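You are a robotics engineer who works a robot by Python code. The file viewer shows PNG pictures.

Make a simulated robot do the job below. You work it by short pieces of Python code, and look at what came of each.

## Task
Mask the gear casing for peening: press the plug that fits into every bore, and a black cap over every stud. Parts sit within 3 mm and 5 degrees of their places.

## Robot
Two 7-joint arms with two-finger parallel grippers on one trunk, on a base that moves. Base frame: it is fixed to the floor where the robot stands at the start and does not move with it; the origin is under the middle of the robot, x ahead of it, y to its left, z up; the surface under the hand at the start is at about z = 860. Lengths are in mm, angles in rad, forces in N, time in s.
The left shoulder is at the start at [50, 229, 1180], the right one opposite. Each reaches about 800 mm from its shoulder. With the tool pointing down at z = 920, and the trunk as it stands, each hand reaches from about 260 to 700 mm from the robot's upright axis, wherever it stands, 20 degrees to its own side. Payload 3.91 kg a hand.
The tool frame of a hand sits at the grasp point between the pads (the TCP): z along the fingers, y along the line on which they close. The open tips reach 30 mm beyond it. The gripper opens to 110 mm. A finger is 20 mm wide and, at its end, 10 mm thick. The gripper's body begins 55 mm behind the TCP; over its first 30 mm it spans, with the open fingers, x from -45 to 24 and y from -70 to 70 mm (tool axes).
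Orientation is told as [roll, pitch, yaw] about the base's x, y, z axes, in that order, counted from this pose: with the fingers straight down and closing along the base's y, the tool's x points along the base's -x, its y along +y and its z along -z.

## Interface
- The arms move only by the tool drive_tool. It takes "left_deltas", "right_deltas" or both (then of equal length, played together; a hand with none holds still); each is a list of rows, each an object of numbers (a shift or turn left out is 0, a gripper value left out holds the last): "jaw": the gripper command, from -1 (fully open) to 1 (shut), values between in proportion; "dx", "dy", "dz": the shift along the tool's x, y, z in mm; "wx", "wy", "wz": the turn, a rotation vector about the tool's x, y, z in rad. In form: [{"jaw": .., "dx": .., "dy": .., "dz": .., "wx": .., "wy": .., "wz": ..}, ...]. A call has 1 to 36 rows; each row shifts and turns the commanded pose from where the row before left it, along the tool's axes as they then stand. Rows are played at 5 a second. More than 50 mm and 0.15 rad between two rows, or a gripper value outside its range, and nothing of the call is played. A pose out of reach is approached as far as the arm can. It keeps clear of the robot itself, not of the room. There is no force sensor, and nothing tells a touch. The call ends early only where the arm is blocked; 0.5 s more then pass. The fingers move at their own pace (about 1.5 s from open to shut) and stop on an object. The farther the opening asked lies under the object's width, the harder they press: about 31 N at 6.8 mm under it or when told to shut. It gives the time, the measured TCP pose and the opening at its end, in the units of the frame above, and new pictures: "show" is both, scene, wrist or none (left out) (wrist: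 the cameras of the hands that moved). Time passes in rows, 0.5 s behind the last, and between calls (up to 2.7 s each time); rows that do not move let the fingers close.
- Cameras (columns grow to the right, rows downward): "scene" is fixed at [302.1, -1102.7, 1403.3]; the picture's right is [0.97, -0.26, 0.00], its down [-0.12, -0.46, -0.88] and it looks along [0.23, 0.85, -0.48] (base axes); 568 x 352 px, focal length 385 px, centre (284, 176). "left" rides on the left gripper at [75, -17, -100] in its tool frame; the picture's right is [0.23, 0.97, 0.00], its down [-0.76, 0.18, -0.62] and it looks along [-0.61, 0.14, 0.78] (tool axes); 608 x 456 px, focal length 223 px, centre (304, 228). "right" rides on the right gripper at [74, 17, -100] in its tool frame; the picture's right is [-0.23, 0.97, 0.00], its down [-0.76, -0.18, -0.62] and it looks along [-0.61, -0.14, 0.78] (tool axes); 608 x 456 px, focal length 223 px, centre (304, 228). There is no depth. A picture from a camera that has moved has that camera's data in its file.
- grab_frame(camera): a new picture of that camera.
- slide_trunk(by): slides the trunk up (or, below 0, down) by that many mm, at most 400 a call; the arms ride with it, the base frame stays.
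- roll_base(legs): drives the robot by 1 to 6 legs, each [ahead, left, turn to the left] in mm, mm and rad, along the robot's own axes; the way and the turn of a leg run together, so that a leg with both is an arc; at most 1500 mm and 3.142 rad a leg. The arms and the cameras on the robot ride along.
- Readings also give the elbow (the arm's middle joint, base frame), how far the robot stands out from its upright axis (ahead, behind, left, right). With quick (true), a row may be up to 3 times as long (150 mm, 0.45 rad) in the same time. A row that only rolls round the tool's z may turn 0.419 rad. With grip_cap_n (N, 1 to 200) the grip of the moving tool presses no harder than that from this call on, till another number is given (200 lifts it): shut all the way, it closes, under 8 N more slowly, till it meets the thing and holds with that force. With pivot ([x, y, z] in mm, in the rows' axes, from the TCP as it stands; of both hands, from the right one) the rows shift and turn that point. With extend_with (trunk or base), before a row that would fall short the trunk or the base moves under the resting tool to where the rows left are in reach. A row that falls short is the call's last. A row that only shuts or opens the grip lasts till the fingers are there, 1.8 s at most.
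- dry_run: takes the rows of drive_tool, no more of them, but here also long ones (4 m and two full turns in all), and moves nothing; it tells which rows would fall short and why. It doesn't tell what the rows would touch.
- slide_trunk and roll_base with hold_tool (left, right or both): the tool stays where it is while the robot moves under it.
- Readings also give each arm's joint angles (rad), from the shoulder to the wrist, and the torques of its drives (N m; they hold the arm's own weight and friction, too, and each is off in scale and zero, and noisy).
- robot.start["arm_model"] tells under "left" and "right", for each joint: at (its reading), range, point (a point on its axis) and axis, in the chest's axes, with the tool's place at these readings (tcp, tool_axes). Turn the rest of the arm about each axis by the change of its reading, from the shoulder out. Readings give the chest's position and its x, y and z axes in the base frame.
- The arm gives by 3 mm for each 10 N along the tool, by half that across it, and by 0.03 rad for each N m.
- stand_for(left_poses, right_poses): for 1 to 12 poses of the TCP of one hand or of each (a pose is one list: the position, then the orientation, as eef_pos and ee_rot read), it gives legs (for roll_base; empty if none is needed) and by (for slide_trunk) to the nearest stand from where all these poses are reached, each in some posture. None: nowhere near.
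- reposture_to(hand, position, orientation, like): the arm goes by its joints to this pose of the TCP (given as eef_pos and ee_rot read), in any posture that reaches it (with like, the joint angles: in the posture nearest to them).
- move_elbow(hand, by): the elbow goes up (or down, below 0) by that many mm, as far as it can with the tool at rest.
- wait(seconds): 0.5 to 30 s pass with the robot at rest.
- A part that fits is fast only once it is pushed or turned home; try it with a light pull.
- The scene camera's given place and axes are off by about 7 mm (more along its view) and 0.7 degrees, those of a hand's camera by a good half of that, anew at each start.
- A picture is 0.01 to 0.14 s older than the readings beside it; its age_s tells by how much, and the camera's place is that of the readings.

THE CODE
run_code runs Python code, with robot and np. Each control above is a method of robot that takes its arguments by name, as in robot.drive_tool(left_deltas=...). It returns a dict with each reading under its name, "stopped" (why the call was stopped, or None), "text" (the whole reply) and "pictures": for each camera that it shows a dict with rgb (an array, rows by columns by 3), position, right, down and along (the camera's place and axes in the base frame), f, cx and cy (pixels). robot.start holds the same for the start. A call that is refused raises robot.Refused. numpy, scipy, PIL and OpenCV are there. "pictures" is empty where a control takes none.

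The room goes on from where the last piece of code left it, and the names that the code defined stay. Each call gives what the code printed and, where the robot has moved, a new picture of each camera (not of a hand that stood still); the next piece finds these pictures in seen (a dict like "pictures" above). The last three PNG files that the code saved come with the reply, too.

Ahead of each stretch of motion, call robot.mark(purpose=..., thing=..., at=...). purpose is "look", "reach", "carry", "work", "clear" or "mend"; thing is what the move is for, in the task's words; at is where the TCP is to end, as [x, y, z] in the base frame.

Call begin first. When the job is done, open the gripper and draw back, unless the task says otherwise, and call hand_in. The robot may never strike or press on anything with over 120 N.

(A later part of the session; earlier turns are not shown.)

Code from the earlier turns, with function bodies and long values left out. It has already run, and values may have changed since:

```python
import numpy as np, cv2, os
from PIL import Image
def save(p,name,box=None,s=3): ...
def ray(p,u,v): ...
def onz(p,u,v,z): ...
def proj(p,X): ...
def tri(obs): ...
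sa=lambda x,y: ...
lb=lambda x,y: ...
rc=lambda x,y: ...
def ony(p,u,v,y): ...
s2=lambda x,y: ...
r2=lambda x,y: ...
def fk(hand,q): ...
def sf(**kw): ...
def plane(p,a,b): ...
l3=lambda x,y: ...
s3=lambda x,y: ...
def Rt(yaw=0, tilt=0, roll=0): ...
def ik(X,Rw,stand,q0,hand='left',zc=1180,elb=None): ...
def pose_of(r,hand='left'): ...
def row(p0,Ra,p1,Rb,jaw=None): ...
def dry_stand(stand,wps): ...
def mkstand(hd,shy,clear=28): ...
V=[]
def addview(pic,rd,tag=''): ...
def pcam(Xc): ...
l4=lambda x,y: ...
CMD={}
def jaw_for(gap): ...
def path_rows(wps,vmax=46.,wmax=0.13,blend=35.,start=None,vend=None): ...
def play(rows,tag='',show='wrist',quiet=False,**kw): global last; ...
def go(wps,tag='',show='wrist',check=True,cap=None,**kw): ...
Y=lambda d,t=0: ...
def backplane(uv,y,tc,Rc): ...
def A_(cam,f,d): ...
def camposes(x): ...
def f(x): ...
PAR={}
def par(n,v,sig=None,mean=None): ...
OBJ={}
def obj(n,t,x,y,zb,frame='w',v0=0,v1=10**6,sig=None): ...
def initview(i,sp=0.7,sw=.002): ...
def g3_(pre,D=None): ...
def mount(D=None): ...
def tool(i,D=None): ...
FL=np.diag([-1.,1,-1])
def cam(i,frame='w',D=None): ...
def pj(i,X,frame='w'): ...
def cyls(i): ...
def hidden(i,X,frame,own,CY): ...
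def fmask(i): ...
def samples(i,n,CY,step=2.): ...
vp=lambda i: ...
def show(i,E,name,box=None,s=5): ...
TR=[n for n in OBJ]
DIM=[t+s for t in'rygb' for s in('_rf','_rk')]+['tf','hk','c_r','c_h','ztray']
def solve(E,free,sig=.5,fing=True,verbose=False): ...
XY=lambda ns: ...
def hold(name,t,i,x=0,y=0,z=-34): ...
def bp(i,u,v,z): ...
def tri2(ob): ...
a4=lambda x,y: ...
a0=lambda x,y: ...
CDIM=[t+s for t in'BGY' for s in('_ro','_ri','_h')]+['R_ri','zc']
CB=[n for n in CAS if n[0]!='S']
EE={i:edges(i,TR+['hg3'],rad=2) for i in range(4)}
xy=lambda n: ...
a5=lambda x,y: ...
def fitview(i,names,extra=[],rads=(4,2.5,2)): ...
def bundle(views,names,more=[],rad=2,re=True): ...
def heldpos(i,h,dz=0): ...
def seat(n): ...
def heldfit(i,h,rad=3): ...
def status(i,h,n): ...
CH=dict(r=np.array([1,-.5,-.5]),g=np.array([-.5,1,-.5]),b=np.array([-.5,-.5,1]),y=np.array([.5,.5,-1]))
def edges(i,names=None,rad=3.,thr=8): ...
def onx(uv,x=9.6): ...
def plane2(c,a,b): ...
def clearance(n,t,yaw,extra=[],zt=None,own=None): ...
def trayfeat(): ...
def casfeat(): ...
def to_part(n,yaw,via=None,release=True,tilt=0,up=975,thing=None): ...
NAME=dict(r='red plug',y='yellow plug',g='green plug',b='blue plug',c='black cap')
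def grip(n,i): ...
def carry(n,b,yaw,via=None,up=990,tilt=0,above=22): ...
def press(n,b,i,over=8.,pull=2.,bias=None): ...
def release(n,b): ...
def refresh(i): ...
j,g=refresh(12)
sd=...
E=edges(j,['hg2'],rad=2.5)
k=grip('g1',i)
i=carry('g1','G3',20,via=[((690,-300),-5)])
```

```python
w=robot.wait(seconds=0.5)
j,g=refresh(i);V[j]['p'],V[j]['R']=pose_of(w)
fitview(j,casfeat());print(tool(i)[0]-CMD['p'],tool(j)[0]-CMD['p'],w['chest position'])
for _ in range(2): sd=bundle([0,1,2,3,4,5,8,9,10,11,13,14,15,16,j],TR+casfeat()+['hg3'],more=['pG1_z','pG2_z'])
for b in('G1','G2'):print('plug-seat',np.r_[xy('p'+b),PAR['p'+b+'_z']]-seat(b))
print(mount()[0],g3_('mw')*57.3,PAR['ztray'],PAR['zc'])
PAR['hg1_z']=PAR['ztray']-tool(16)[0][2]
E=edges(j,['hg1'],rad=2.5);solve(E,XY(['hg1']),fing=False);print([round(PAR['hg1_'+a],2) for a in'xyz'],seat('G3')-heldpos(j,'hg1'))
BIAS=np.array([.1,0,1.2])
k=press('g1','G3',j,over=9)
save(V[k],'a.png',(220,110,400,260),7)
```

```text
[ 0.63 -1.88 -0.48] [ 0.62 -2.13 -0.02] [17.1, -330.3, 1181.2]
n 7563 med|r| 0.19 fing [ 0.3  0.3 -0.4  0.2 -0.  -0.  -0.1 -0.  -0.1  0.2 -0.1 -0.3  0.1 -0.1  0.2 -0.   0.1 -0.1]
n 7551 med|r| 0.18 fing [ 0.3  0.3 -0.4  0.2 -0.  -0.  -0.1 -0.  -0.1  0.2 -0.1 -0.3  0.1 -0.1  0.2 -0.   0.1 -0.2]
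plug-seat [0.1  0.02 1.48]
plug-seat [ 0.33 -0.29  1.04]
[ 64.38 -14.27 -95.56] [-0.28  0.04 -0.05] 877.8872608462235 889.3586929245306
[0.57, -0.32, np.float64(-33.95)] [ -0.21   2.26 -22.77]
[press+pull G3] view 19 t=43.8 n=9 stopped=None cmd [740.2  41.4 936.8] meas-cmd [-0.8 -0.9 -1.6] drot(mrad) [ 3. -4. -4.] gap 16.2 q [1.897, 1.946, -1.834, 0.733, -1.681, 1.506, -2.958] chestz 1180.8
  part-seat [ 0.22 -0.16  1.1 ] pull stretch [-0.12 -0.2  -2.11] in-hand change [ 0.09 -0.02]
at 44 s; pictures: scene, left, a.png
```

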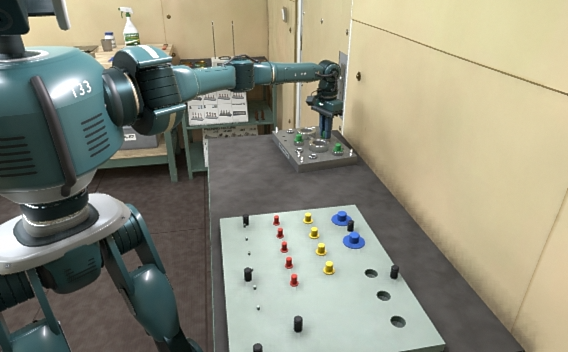

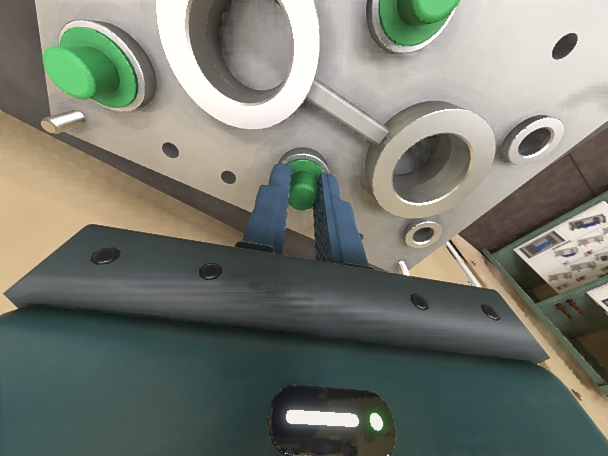

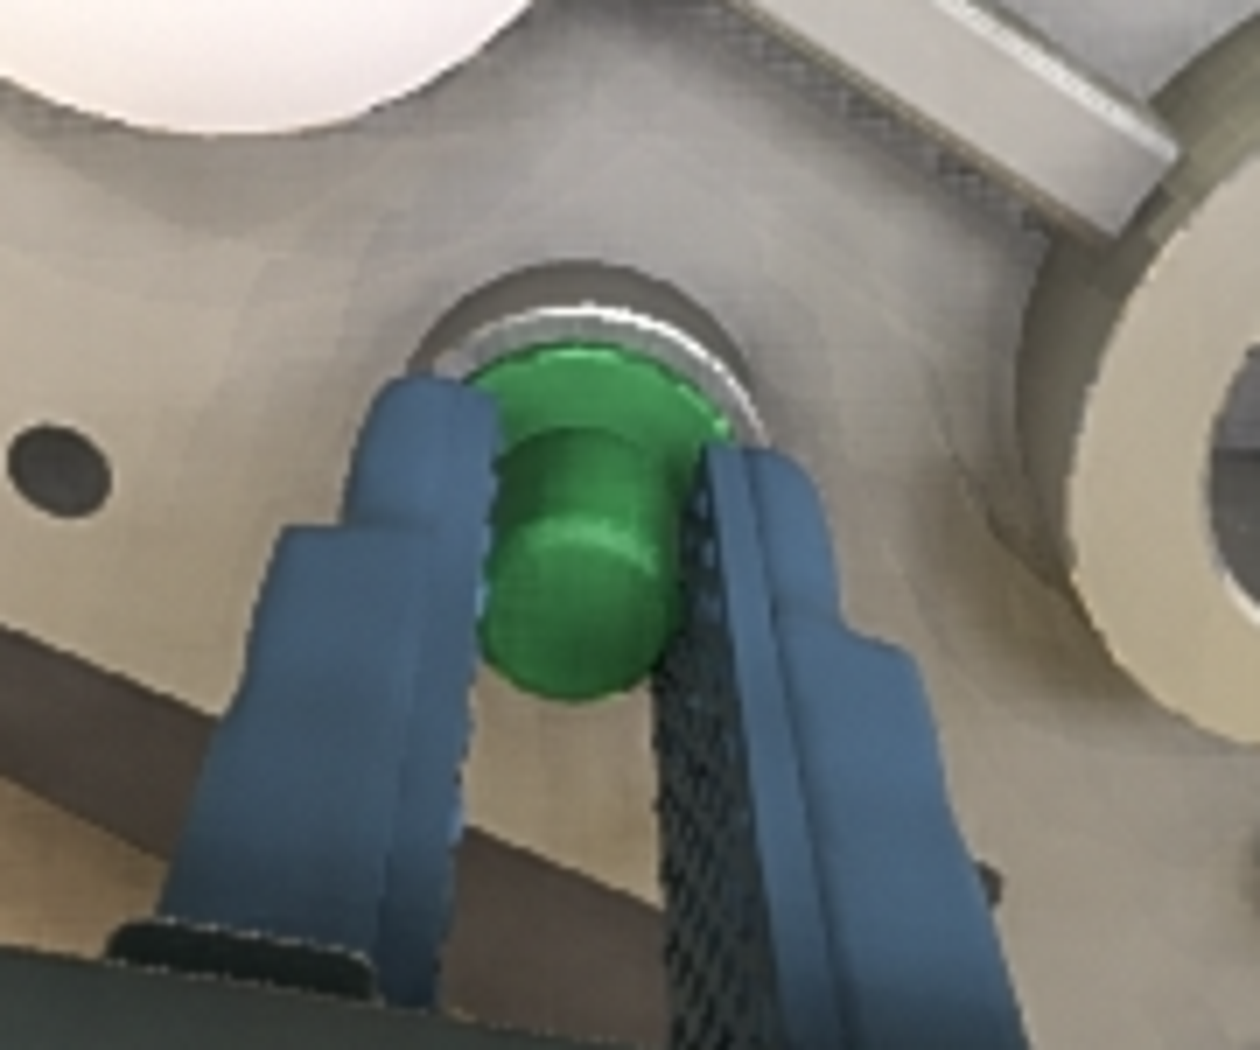

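```python
def go(wps,tag='',show='wrist',check=True,cap=None,settle=1,**kw):
    rows=path_rows(wps,**kw);rows+=[dict(jaw=rows[-1]['jaw'])]*settle
    if check:
        t=robot.dry_run(left_deltas=rows)['text']
        if 'every row' not in t: raise RuntimeError(t)
    return play(rows,tag,show,**({'grip_cap_n':cap} if cap else {}))
def precheck(n,yaw,b,yawb,via,tilt=0):
    p,Ra=CMD['p'],CMD['R'];rows=[];a=np.r_[xy(n),912];s=seat(b)+[0,0,34]
    vv=[(np.r_[v_,990],Y(y_,tilt)) for v_,y_ in via]
    for X,Rw in [(np.r_[p[:2],985],Ra)]+vv+[(a+[0,0,65],Y(yaw,tilt)),(a,Y(yaw,tilt)),(a+[0,0,75],Y(yaw,tilt))]+vv[::-1]+[(np.r_[s[:2],990],Y(yawb,tilt)),(s-[0,0,10],Y(yawb,tilt))]:
        rows.append(row(p,Ra,X,Rw));p,Ra=X,Rw
    return robot.dry_run(left_deltas=rows)['text']
for a in[('y4',-30,'Y1',20),('y3',-30,'Y2',30),('y2',-30,'Y3',35),('r5',-30,'R1',40),('r4',-30,'R2',45),('b2',-20,'B1',20),('b1',-20,'B2',30)]:print(a,precheck(*a,[((650,-290),-5)]))
release('g1','G3')
i=to_part('y4',-30,via=[((660,-290),-5)])
k=grip('y4',i)
i=carry('y4','Y1',20,via=[((640,-320),-5)])
show(i,EE[i],'a.png');save(V[i],'b.png',(220,110,400,260),7)
```

```text
('y4', -30, 'Y1', 20) every row is in reach
('y3', -30, 'Y2', 30) every row is in reach
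('y2', -30, 'Y3', 35) every row is in reach
('r5', -30, 'R1', 40) every row is in reach
('r4', -30, 'R2', 45) every row is in reach
('b2', -20, 'B1', 20) every row is in reach
('b1', -20, 'B2', 30) every row is in reach
[hover y4] view 20 t=48.5 n=19 stopped=None cmd [ 533.2 -560.7  941.9] meas-cmd [-1.6  0.4 -0.7] drot(mrad) [ 1. -1. -0.] gap 27.2 q [1.682, 1.061, -1.869, 1.738, -1.552, 1.367, -1.965] chestz 1179.5
  part moved [0.27 0.05] n 56 correction [  2.24  -0.51 -29.69]
[grip y4] view 21 t=50.4 n=5 stopped=None cmd [ 535.4 -561.2  912.2] meas-cmd [-1.2  0.4  1.5] drot(mrad) [ 1. -1. -0.] gap 13.6 q [1.623, 1.045, -1.883, 1.707, -1.583, 1.304, -1.974] chestz 1179.5
  held [-0.46, -0.33, np.float64(-34.98)] n 18 tool-target [ 0.61 -0.18  0.98]
[hover Y1] view 22 t=54.2 n=17 stopped=None cmd [660.2 -76.3 952.2] meas-cmd [-0.5  0.7 -0.4] drot(mrad) [ 2.  2. -6.] gap 13.6 q [1.808, 2.227, -1.738, 1.573, -1.714, 1.593, -2.407] chestz 1182.9
  in hand: change [-0.59 -0.04] n 17 med 0.19 to go [  1.57  -0.1  -21.38]
at 54 s; pictures: scene, left, a.png, b.png
```

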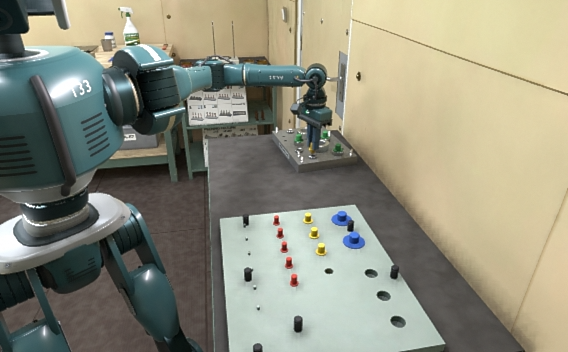

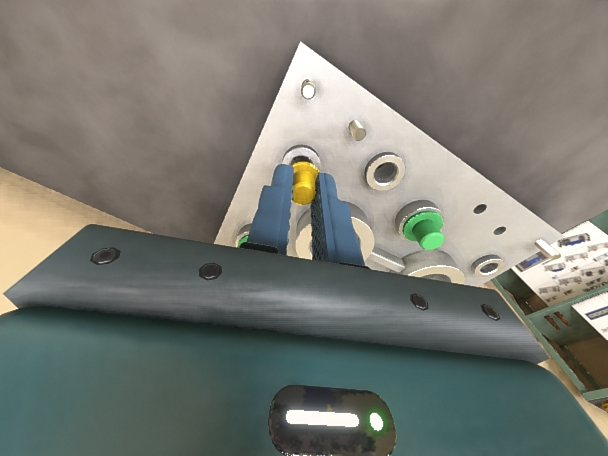

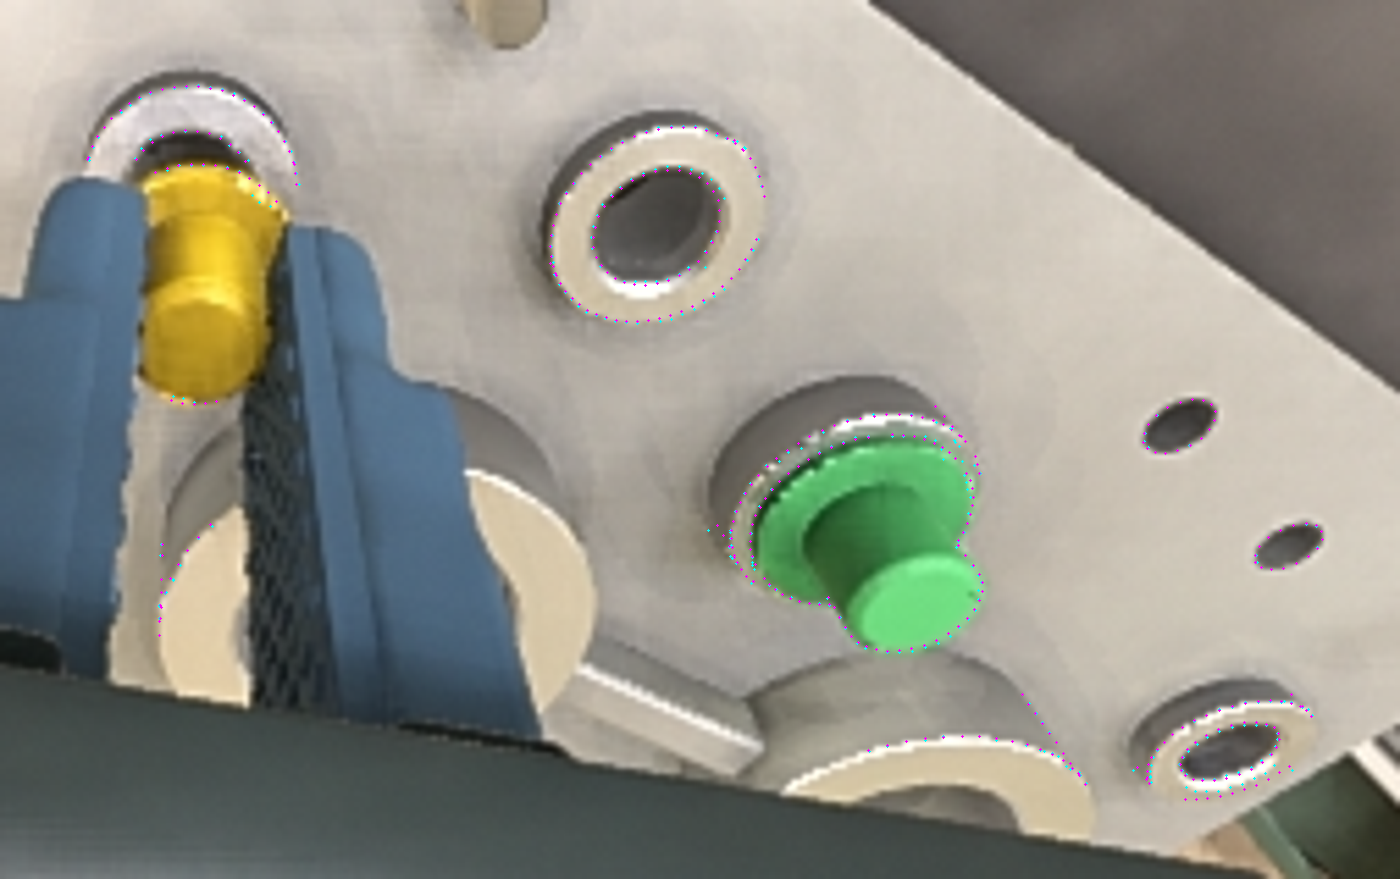

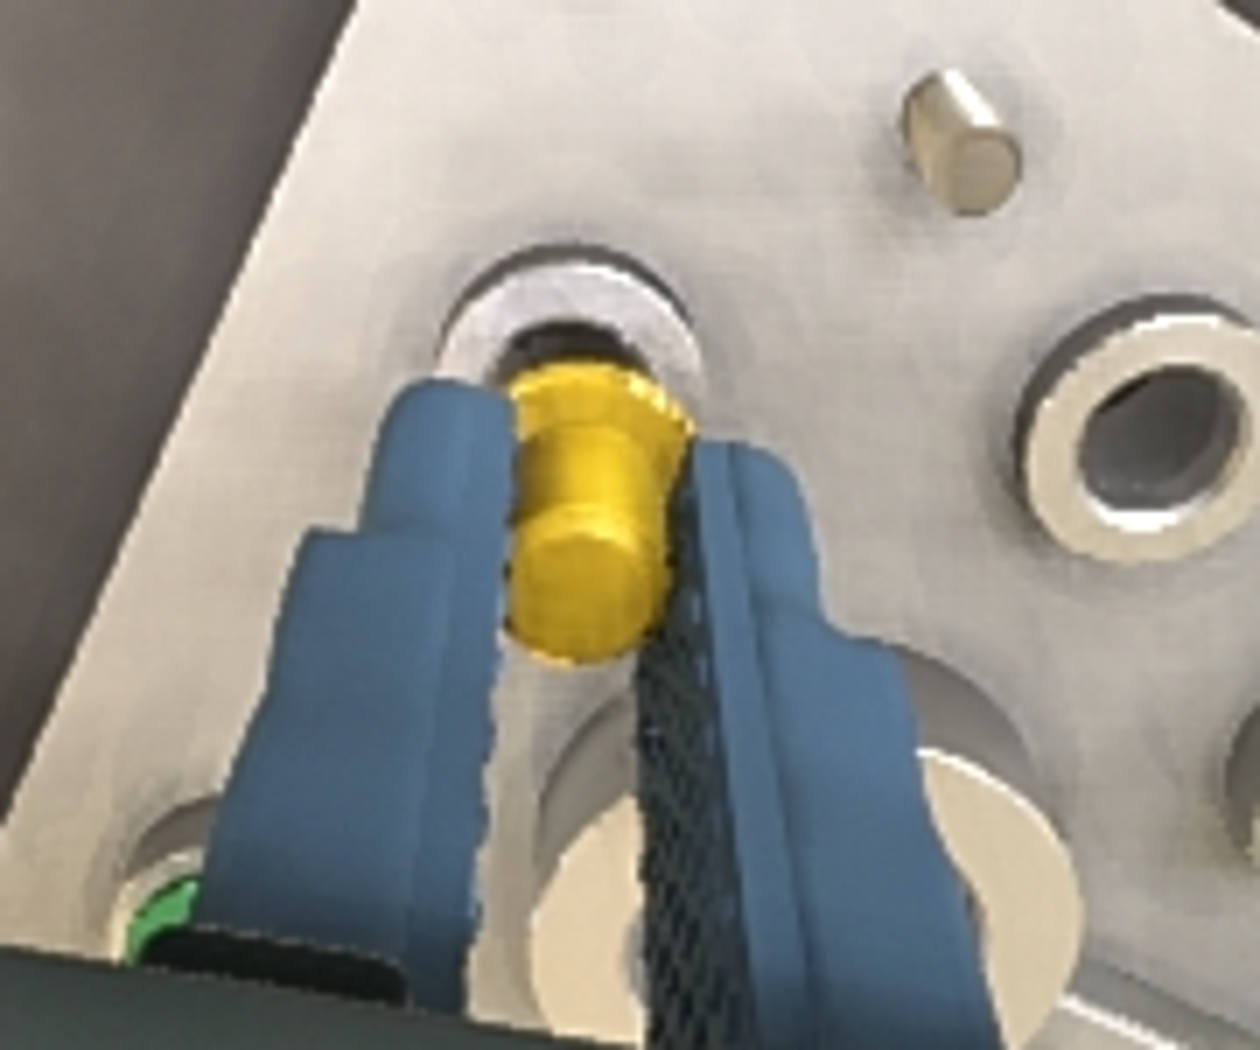

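```python
def strip(idx,name,box=(270,140,340,220),s=6):
    ims=[np.array(Image.fromarray(V[a]['rgb']).crop(box).resize(((box[2]-box[0])*s,(box[3]-box[1])*s),Image.BICUBIC)) for a in idx]
    Image.fromarray(np.hstack(ims)).save(name)
PAR['hy4_x']=-0.8;PAR['hy4_y']=-0.25
k2=press('y4','Y1',i,over=9)
strip([k,i,k2],'a.png')
```

```text
[press+pull Y1] view 23 t=56.3 n=9 stopped=None cmd [661.6 -76.6 934.1] meas-cmd [-0.9  0.6 -2.8] drot(mrad) [ 2.  2. -6.] gap 13.6 q [1.801, 2.22, -1.784, 1.56, -1.709, 1.543, -2.409] chestz 1177.4
  part-seat [0.38 0.08 1.07] pull stretch [ 0.31  0.04 -2.13] in-hand change [-0.73  1.12]
at 56 s; pictures: scene, left, a.png
```

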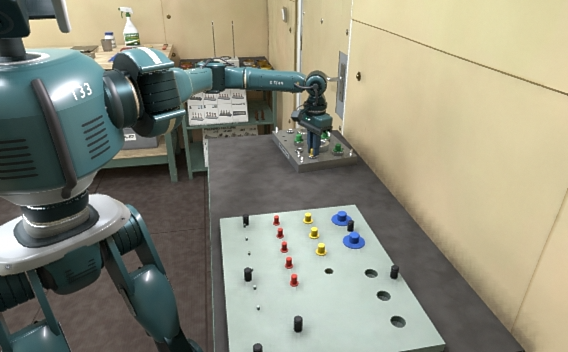

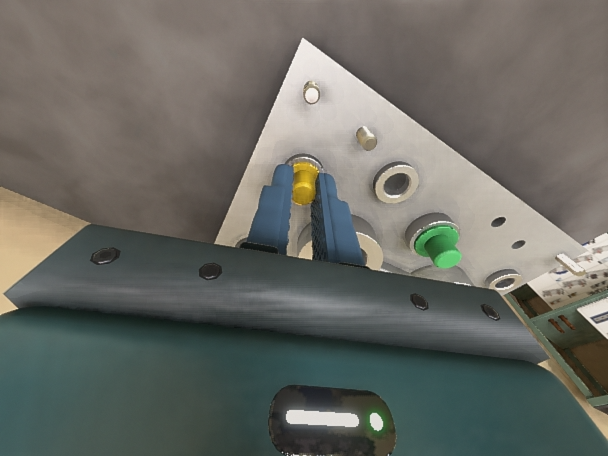

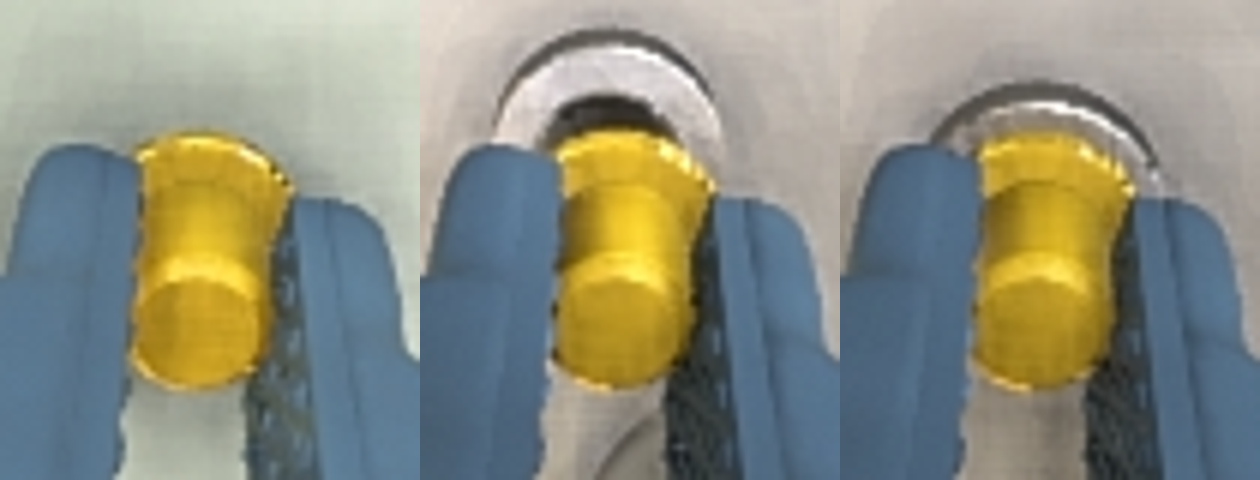

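```python
def slip(a,b,t):
    """shift (px) of the held part between two pictures, from its colour mask"""
    def m(i):
        f=V[i]['rgb'][150:218,288:324].astype(np.float32)
        if t=='c': return np.clip((70-f.max(-1))/20,0,1)
        return np.clip(((f@CH[t])/(f.mean(-1)+15)-(.55 if t=='b' else .25))/.2,0,1)
    A,B=m(a),m(b);r=cv2.matchTemplate(B,A[5:-5,3:-3],cv2.TM_SQDIFF);y,x=np.unravel_index(r.argmin(),r.shape)
    return int(x-3),int(y-5)
GV={}
def carry(n,b,yaw,via=None,up=990,tilt=0,above=22):
    t=n[0];h='h'+n;Rw=Y(yaw,tilt);GV[n]=len(V)-1;PAR[h+'_y']=float(np.clip(PAR[h+'_y'],-.4,0))
    tgt=seat(b)-Rw@FL@np.array([PAR[h+'_'+a] for a in'xyz'])
    robot.mark(purpose='carry',thing=NAME[t],at=tgt.round(1).tolist())
    p=CMD['p'];hov=tgt+[0,0,above]
    w=[(np.r_[p[:2],up],None)]+[(np.r_[v_,up+8],Y(y_,tilt)) for v_,y_ in(via or [])]+[(np.r_[hov[:2],max(up,hov[2]+15)],Rw),(hov,None)]
    i=go(w,'hover '+b,blend=[38]+[150]*len(via or [])+[22])
    sd=fitview(i,casfeat());sl=slip(GV[n],i,t)
    print('  slip px',sl,'edges',len(EE[i]),'med',np.median([abs(e['r']) for e in EE[i]]).round(2),'view corr',g3_(f'v{i}t'),g3_(f'v{i}w')*1000,'to go',(seat(b)-heldpos(i,h)).round(2))
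    V[i]['slip']=sl
    return i
def press(n,b,i,over=9.,pull=2.,bias=None):
    t=n[0];h='h'+n;d=seat(b)+(BIAS if bias is None else bias)-heldpos(i,h);p0=CMD['p'].copy();off=tool(i)[0]-p0
    assert np.hypot(*d[:2])<5
    robot.mark(purpose='work',thing=NAME[t],at=(tool(i)[0]+d).round(1).tolist())
    W=[p0+[d[0],d[1],-3]];L_=-d[2]-3;m=int(np.ceil(L_/7))
    W+=[p0+[d[0],d[1],-3-L_*(k+1)/m] for k in range(m)]+[p0+d-[0,0,z] for z in(over*.55,over,over,over*.4,-pull)]
    rows=[];pp=p0
    for w in W:rows.append(row(pp,CMD['R'],w,CMD['R']));pp=w
    k=play(rows,'press+pull '+b)
    fitview(k,casfeat());res=heldpos(k,h)-seat(b);st=tool(k)[0]-CMD['p']-off;sl=slip(GV[n],k,t)
    print('  part-seat',res.round(2),'pull stretch',st.round(2),'slip px',sl)
    V[k]['ok']=bool(res[2]<1.9 and st[2]<-1.2 and max(map(abs,sl))<=1)
    strip([GV[n],i,k],'a.png');return k
def cycle(n,yaw,b,yawb,via,via2=None):
    i=to_part(n,yaw,via=via);grip(n,i);i=carry(n,b,yawb,via=via2 or via)
    assert max(map(abs,V[i]['slip']))<=1
    k=press(n,b,i);print('  OK' if V[k]['ok'] else '  CHECK');return k
release('y4','Y1')
k=cycle('y3',-30,'Y2',30,[((630,-290),-2)])
```

```text
[hover y3] view 24 t=60.3 n=15 stopped=None cmd [ 536.9 -502.9  941.9] meas-cmd [-2.1 -1.1  1.7] drot(mrad) [ 2. -1.  5.] gap 25.5 q [1.686, 1.25, -1.862, 1.892, -1.593, 1.386, -1.986] chestz 1181.0
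  part moved [ 0.2  -0.05] n 57 correction [  2.47   1.03 -31.58]
[grip y3] view 25 t=61.9 n=5 stopped=None cmd [ 539.4 -501.8  910.3] meas-cmd [-0.6  0.   0.2] drot(mrad) [ 0. -0. -2.] gap 21.2 q [1.614, 1.236, -1.887, 1.861, -1.635, 1.306, -2.002] chestz 1181.0
  held [-0.7, 0.29, np.float64(-32.27)] n 31 tool-target [ 1.15  0.46 -1.73]
[hover Y2] view 26 t=65.7 n=17 stopped=None cmd [631.2 -22.  949.5] meas-cmd [-1.1 -2.  -0.2] drot(mrad) [-3.  2. -3.] gap 21.2 q [1.785, 2.365, -1.696, 1.588, -1.719, 1.599, -2.356] chestz 1180.0
Traceback (most recent call last):
  File "code36", line 40, in <module>
    k=cycle('y3',-30,'Y2',30,[((630,-290),-2)])
  File "code36", line 36, in cycle
    i=to_part(n,yaw,via=via);grip(n,i);i=carry(n,b,yawb,via=via2 or via)
                                         ~~~~~^^^^^^^^^^^^^^^^^^^^^^^^^^
  File "code36", line 18, in carry
    sd=fitview(i,casfeat());sl=slip(GV[n],i,t)
                               ~~~~^^^^^^^^^^^
  File "code36", line 8, in slip
    A,B=m(a),m(b);r=cv2.matchTemplate(B,A[5:-5,3:-3],cv2.TM_SQDIFF);y,x=np.unravel_index(r.argmin(),r.shape)
                    ~~~~~~~~~~~~~~~~~^^^^^^^^^^^^^^^^^^^^^^^^^^^^^^
cv2.error: OpenCV(4.12.0) /io/opencv/modules/imgproc/src/templmatch.cpp:1168: error: (-215:Assertion failed) (depth == CV_8U || depth == CV_32F) && type == _templ.type() && _img.dims() <= 2 in function 'matchTemplate'
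at 66 s; pictures: scene, left
```

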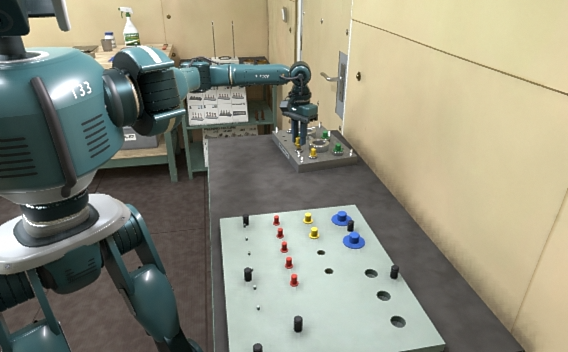

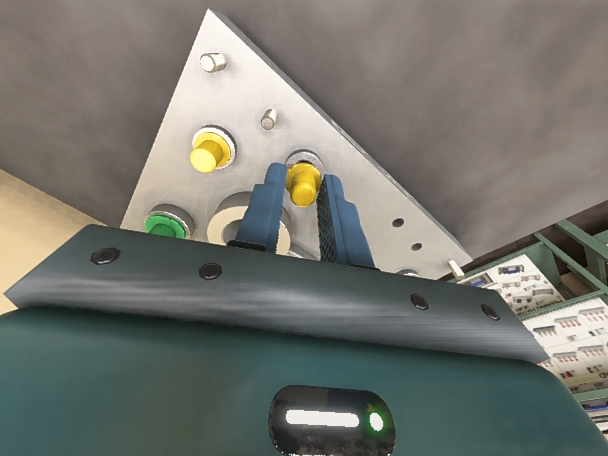

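```python
def slip(a,b,t):
    def m(i):
        f=V[i]['rgb'][150:218,288:324].astype(np.float32)
        if t=='c': return np.clip((70-f.max(-1))/20,0,1).astype(np.float32)
        return np.clip(((f@CH[t])/(f.mean(-1)+15)-(.55 if t=='b' else .25))/.2,0,1).astype(np.float32)
    A,B=m(a),m(b);r=cv2.matchTemplate(B,np.ascontiguousarray(A[5:-5,3:-3]),cv2.TM_SQDIFF);y,x=np.unravel_index(r.argmin(),r.shape)
    return int(x-3),int(y-5)
i=26;print(slip(25,26,'y'),slip(21,23,'y'),len(EE[i]),seat('Y2')-heldpos(i,'hy3'))
strip([24,25,26],'a.png')
E=edges(26,['hy3'],rad=2);
for e in E:e['r']=(e['u']-e['e'])@e['nn']
show(26,E+EE[26],'b.png',(250,130,360,230),11)
```

```text
(0, -1) (0, 0) 204 [  1.95   2.16 -21.12]
at 66 s; pictures: a.png, b.png
```

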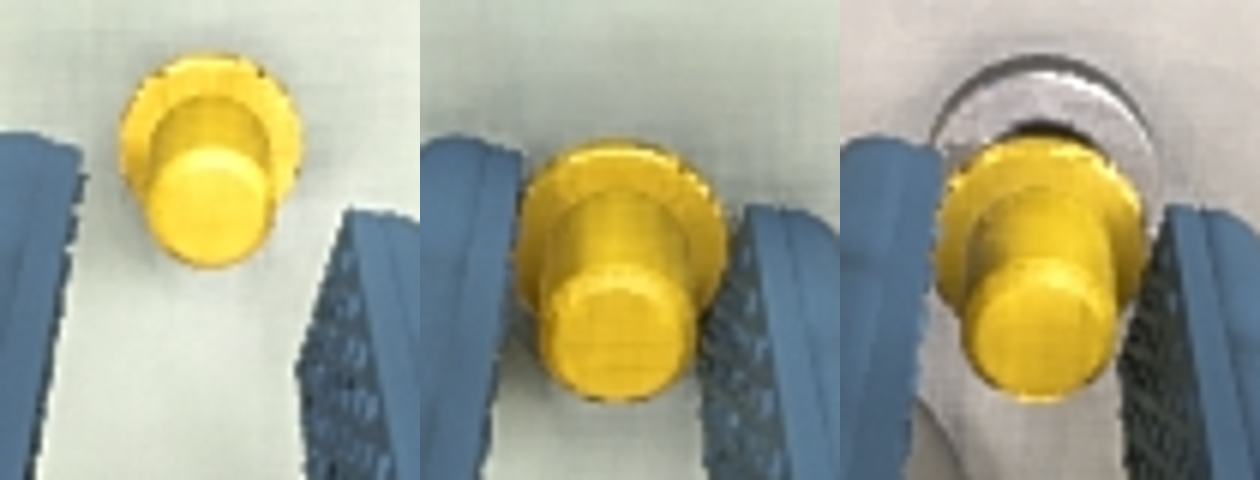

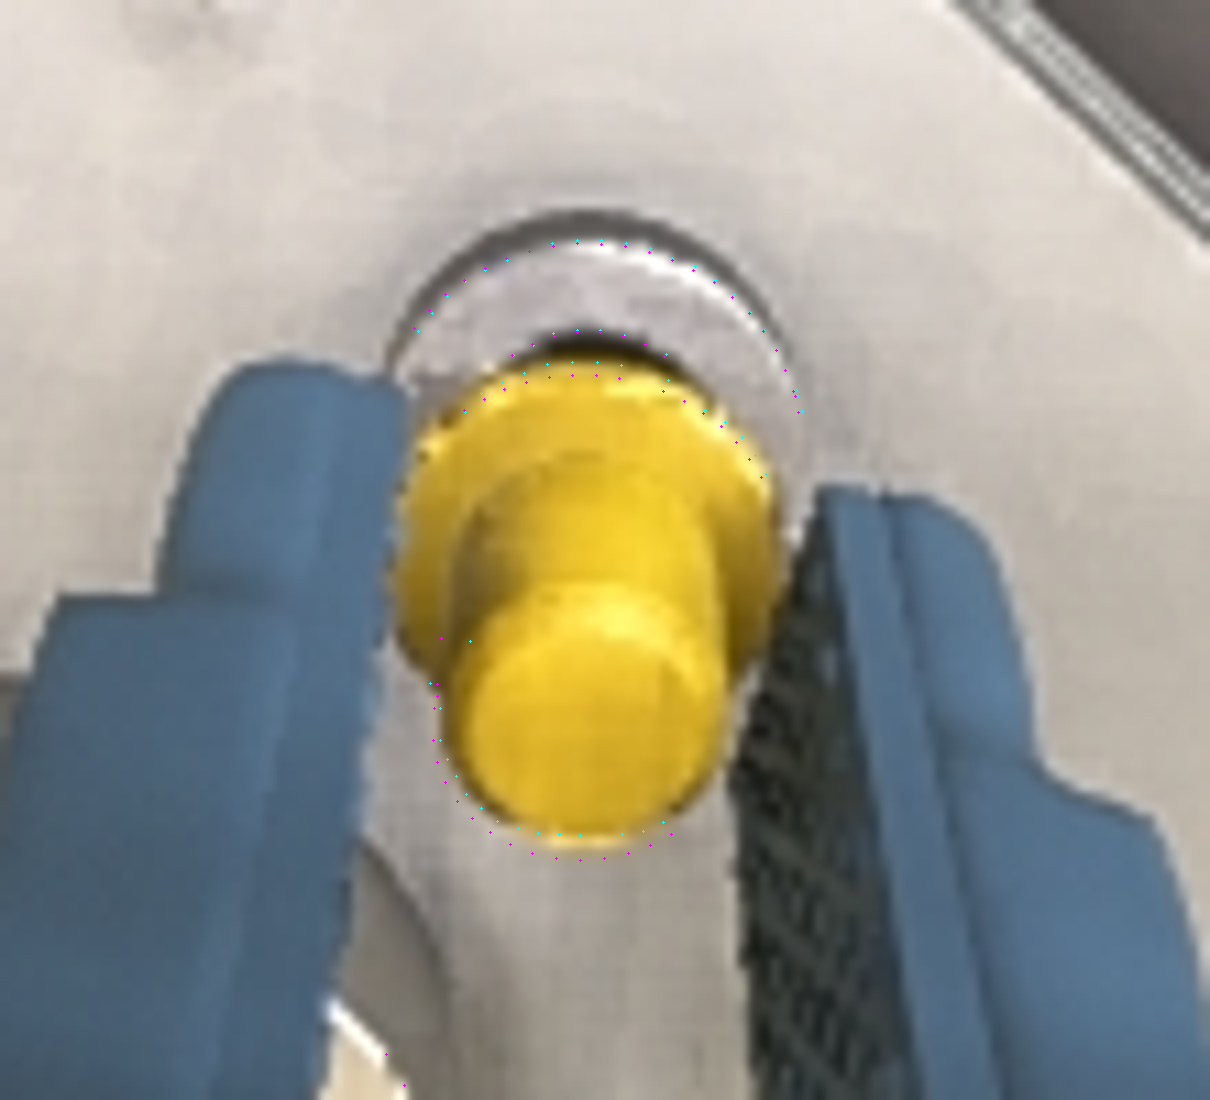

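```python
PAR['hy3_x']=-1.1;PAR['hy3_y']=-0.1;GV['y3']=26
k=press('y3','Y2',26,over=7.5);print(V[k]['ok'])
save(V[k],'b.png',(220,110,400,260),7)
```

```text
[press+pull Y2] view 27 t=67.8 n=9 stopped=None cmd [633.6 -19.5 931.6] meas-cmd [-1.3 -1.  -4.3] drot(mrad) [-4.  2. -3.] gap 21.2 q [1.791, 2.358, -1.758, 1.557, -1.721, 1.539, -2.368] chestz 1178.1
  part-seat [ 0.82  0.44 -0.11] pull stretch [ 0.83  0.45 -3.32] slip px (0, 1)
True
at 68 s; pictures: scene, left, a.png, b.png
```

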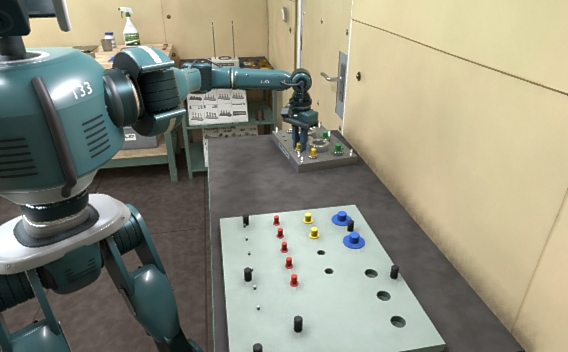

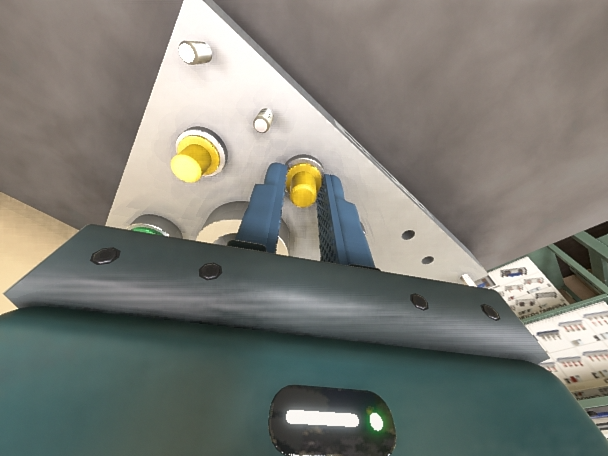

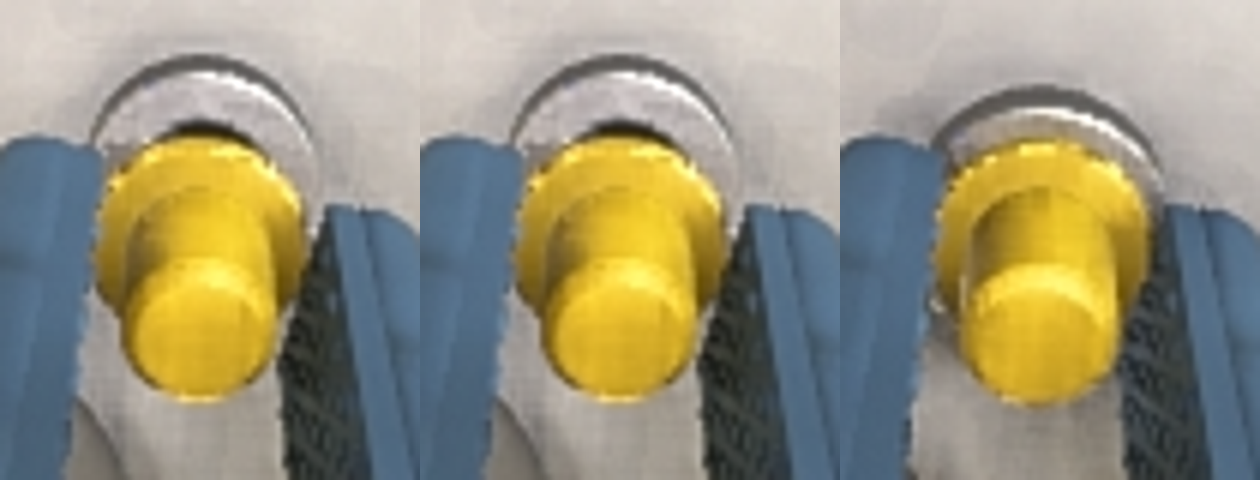

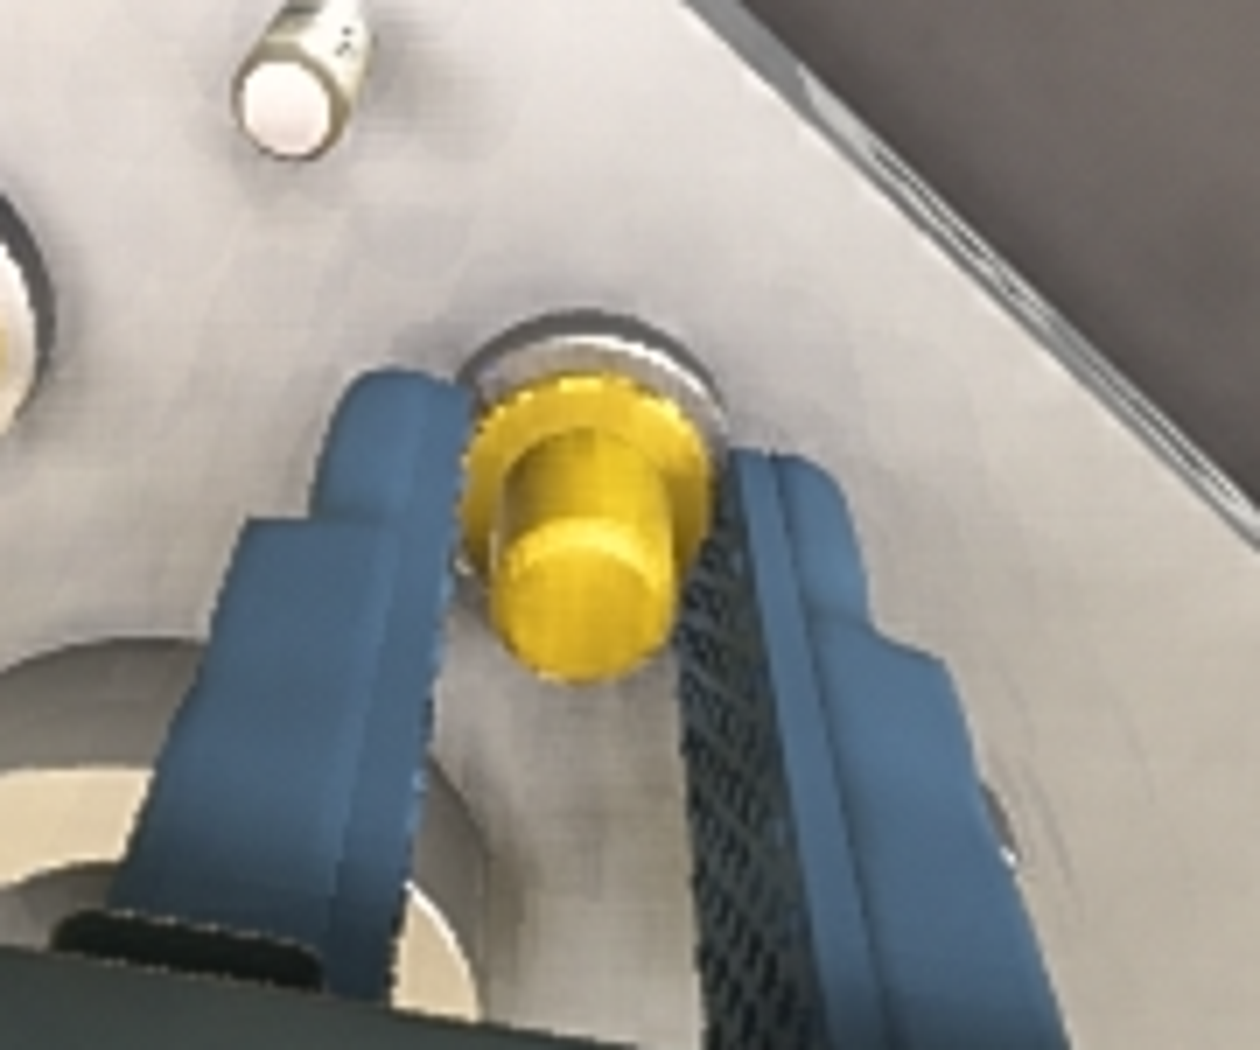

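```python
GZ=dict(r=36,y=36,g=36,b=36,c=39)
GAP=dict(r=10.5,y=13.6,g=16.3,b=20.4,c=13)
def cycle(n,yaw,b,yawb,via,via2=None):
    i=to_part(n,yaw,via=via);k=grip(n,i)
    assert abs(V[k]['gap']-GAP[n[0]])<1.6,'gap'
    i=carry(n,b,yawb,via=via2 or via)
    assert max(map(abs,V[i]['slip']))<=1,'slip'
    k=press(n,b,i);print('  OK' if V[k]['ok'] else '  CHECK');return k
release('y3','Y2')
k=cycle('y2',-25,'Y3',35,[((630,-260),0)])
```

```text
[hover y2] view 28 t=71.6 n=15 stopped=None cmd [ 540.8 -445.   943.9] meas-cmd [ 0.2 -0.1  1.2] drot(mrad) [ 4. -1.  3.] gap 26.4 q [1.614, 1.45, -1.78, 2.016, -1.637, 1.422, -1.969] chestz 1182.9
  part moved [-0.04 -0.01] n 53 correction [  0.96   0.09 -30.75]
[grip y2] view 29 t=73.1 n=5 stopped=None cmd [ 541.8 -444.9  913.1] meas-cmd [1.  0.4 0.9] drot(mrad) [2. 0. 3.] gap 13.3 q [1.548, 1.431, -1.812, 1.991, -1.682, 1.335, -1.967] chestz 1182.8
  held [0.4, -0.35, np.float64(-35.82)] n 13 tool-target [ 0.3   0.16 -0.18]
[hover Y3] view 30 t=77.1 n=19 stopped=None cmd [646.4 143.2 953.1] meas-cmd [-1.3 -0.7 -1.5] drot(mrad) [-1.  1.  3.] gap 13.3 q [1.723, 2.243, -1.634, 0.867, -1.677, 1.555, -2.866] chestz 1177.6
  slip px (0, -1) edges 513 med 0.29 view corr [ 0.04  0.34 -1.09] [-2.84  1.62 -4.1 ] to go [  1.65   0.88 -20.44]
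[press+pull Y3] view 31 t=79.2 n=9 stopped=None cmd [648.2 144.1 935.8] meas-cmd [-0.8 -1.  -2.6] drot(mrad) [-1.  1.  3.] gap 13.3 q [1.756, 2.232, -1.693, 0.841, -1.67, 1.513, -2.876] chestz 1177.2
  part-seat [ 0.59 -0.34  1.46] pull stretch [ 0.62 -0.48 -1.74] slip px (0, 0)
  OK
at 79 s; pictures: scene, left, a.png
```

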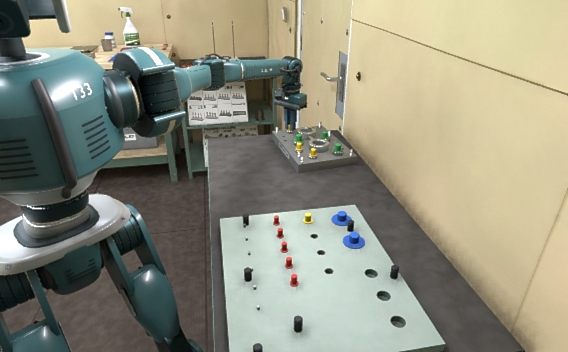

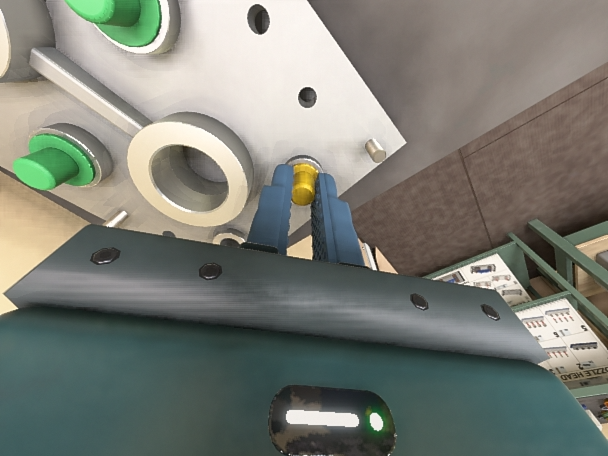

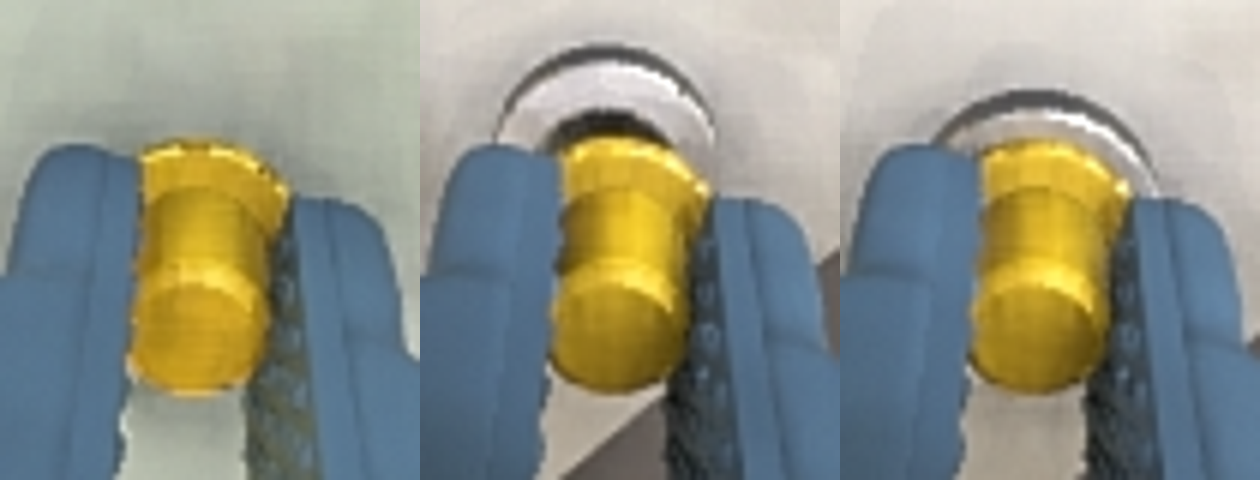

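```python
import time;t0=time.time()
ST=['S%d'%k for k in range(1,7)]
for n in ST:OBJ[n].pop('skip',None)
CV=[4,5,9,13,14,18,19,22,23,26,27,30,31]
for rad in(4,3,2,2):
    E=sum([edges(i,ST,rad=rad) for i in CV],[]);solve(E,XY(ST)+['S_r','S_h'],fing=False)
print({n:xy(n).round(1) for n in ST},PAR['S_r'],PAR['S_h'])
TV=[0,1,2,3,10,11,15,16,20,21,24,28,29]
def allfeat(): return TR+CB+ST+[n for n in OBJ if n[0]=='p']
for _ in range(2): sd=bundle(TV+CV,allfeat(),more=['S_r','S_h']+[n+'_z' for n in OBJ if n[0]=='p'])
print({k:round(PAR[k],2) for k in CDIM+['ztray','S_r','S_h']},mount()[0],g3_('mw')*57.3)
print({n:xy(n).round(1) for n in CB+ST})
for b in('G1','G2','G3','Y1','Y2'):print(b,'plug-seat',np.r_[xy('p'+b),PAR['p'+b+'_z']]-seat(b))
print(time.time()-t0)
show(30,EE[30],'a.png');show(19,EE[19],'b.png');show(26,EE[26],'c.png')
```

```text
{'S1': array([616.8, -99.2]), 'S2': array([619.1, -61.1]), 'S3': array([602.4, 156.8]), 'S4': array([783.3, -88.9]), 'S5': array([771.2,  76.1]), 'S6': array([768. , 165.7])} 3.6740569639982343 18.806893913210416
n 12888 med|r| 0.18 fing [ 0.3  0.2 -0.4  0.1 -0.   0.  -0.1  0.  -0.1  0.2 -0.2 -0.3  0.1 -0.1  0.2 -0.   0.1 -0.1]
n 13074 med|r| 0.18 fing [ 0.3  0.2 -0.4  0.1 -0.  -0.  -0.1  0.  -0.1  0.2 -0.2 -0.3  0.1 -0.1  0.2 -0.   0.1 -0.2]
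{'B_ro': 32.89, 'B_ri': 21.15, 'B_h': 21.09, 'G_ro': 17.79, 'G_ri': 12.12, 'G_h': 11.16, 'Y_ro': 13.75, 'Y_ri': 8.16, 'Y_h': 6.16, 'R_ri': 5.0, 'zc': 889.01, 'ztray': 877.87, 'S_r': 3.63, 'S_h': 19.06} [ 64.47 -14.14 -95.54] [-0.31 -0.02 -0.07]
{'B1': array([698.7, -18.3]), 'B2': array([692. ,  95.6]), 'G1': array([646.5,  33.7]), 'G3': array([741.2,  39.4]), 'Y1': array([659.9, -76.8]), 'Y2': array([630.7, -22.3]), 'Y3': array([647. , 143.2]), 'Y4': array([730.9, 148. ]), 'R1': array([611.1,  72.9]), 'R2': array([614.9, 111.3]), 'G2': array([743.8, -71.8]), 'R5': array([774., -40.]), 'R3': array([765.3, 109.8]), 'R4': array([771.8,  -2. ]), 'S1': array([617. , -99.5]), 'S2': array([619.2, -61.1]), 'S3': array([602.4, 157. ]), 'S4': array([783.8, -89.2]), 'S5': array([771.5,  76.3]), 'S6': array([768.3, 166.4])}
G1 plug-seat [0.06 0.15 1.39]
G2 plug-seat [ 0.05 -0.01  1.48]
G3 plug-seat [ 0.23 -0.04  1.26]
Y1 plug-seat [-0.27  0.05  2.12]
Y2 plug-seat [-0.03 -0.02  0.59]
35.274070739746094
at 79 s; pictures: a.png, b.png, c.png
```

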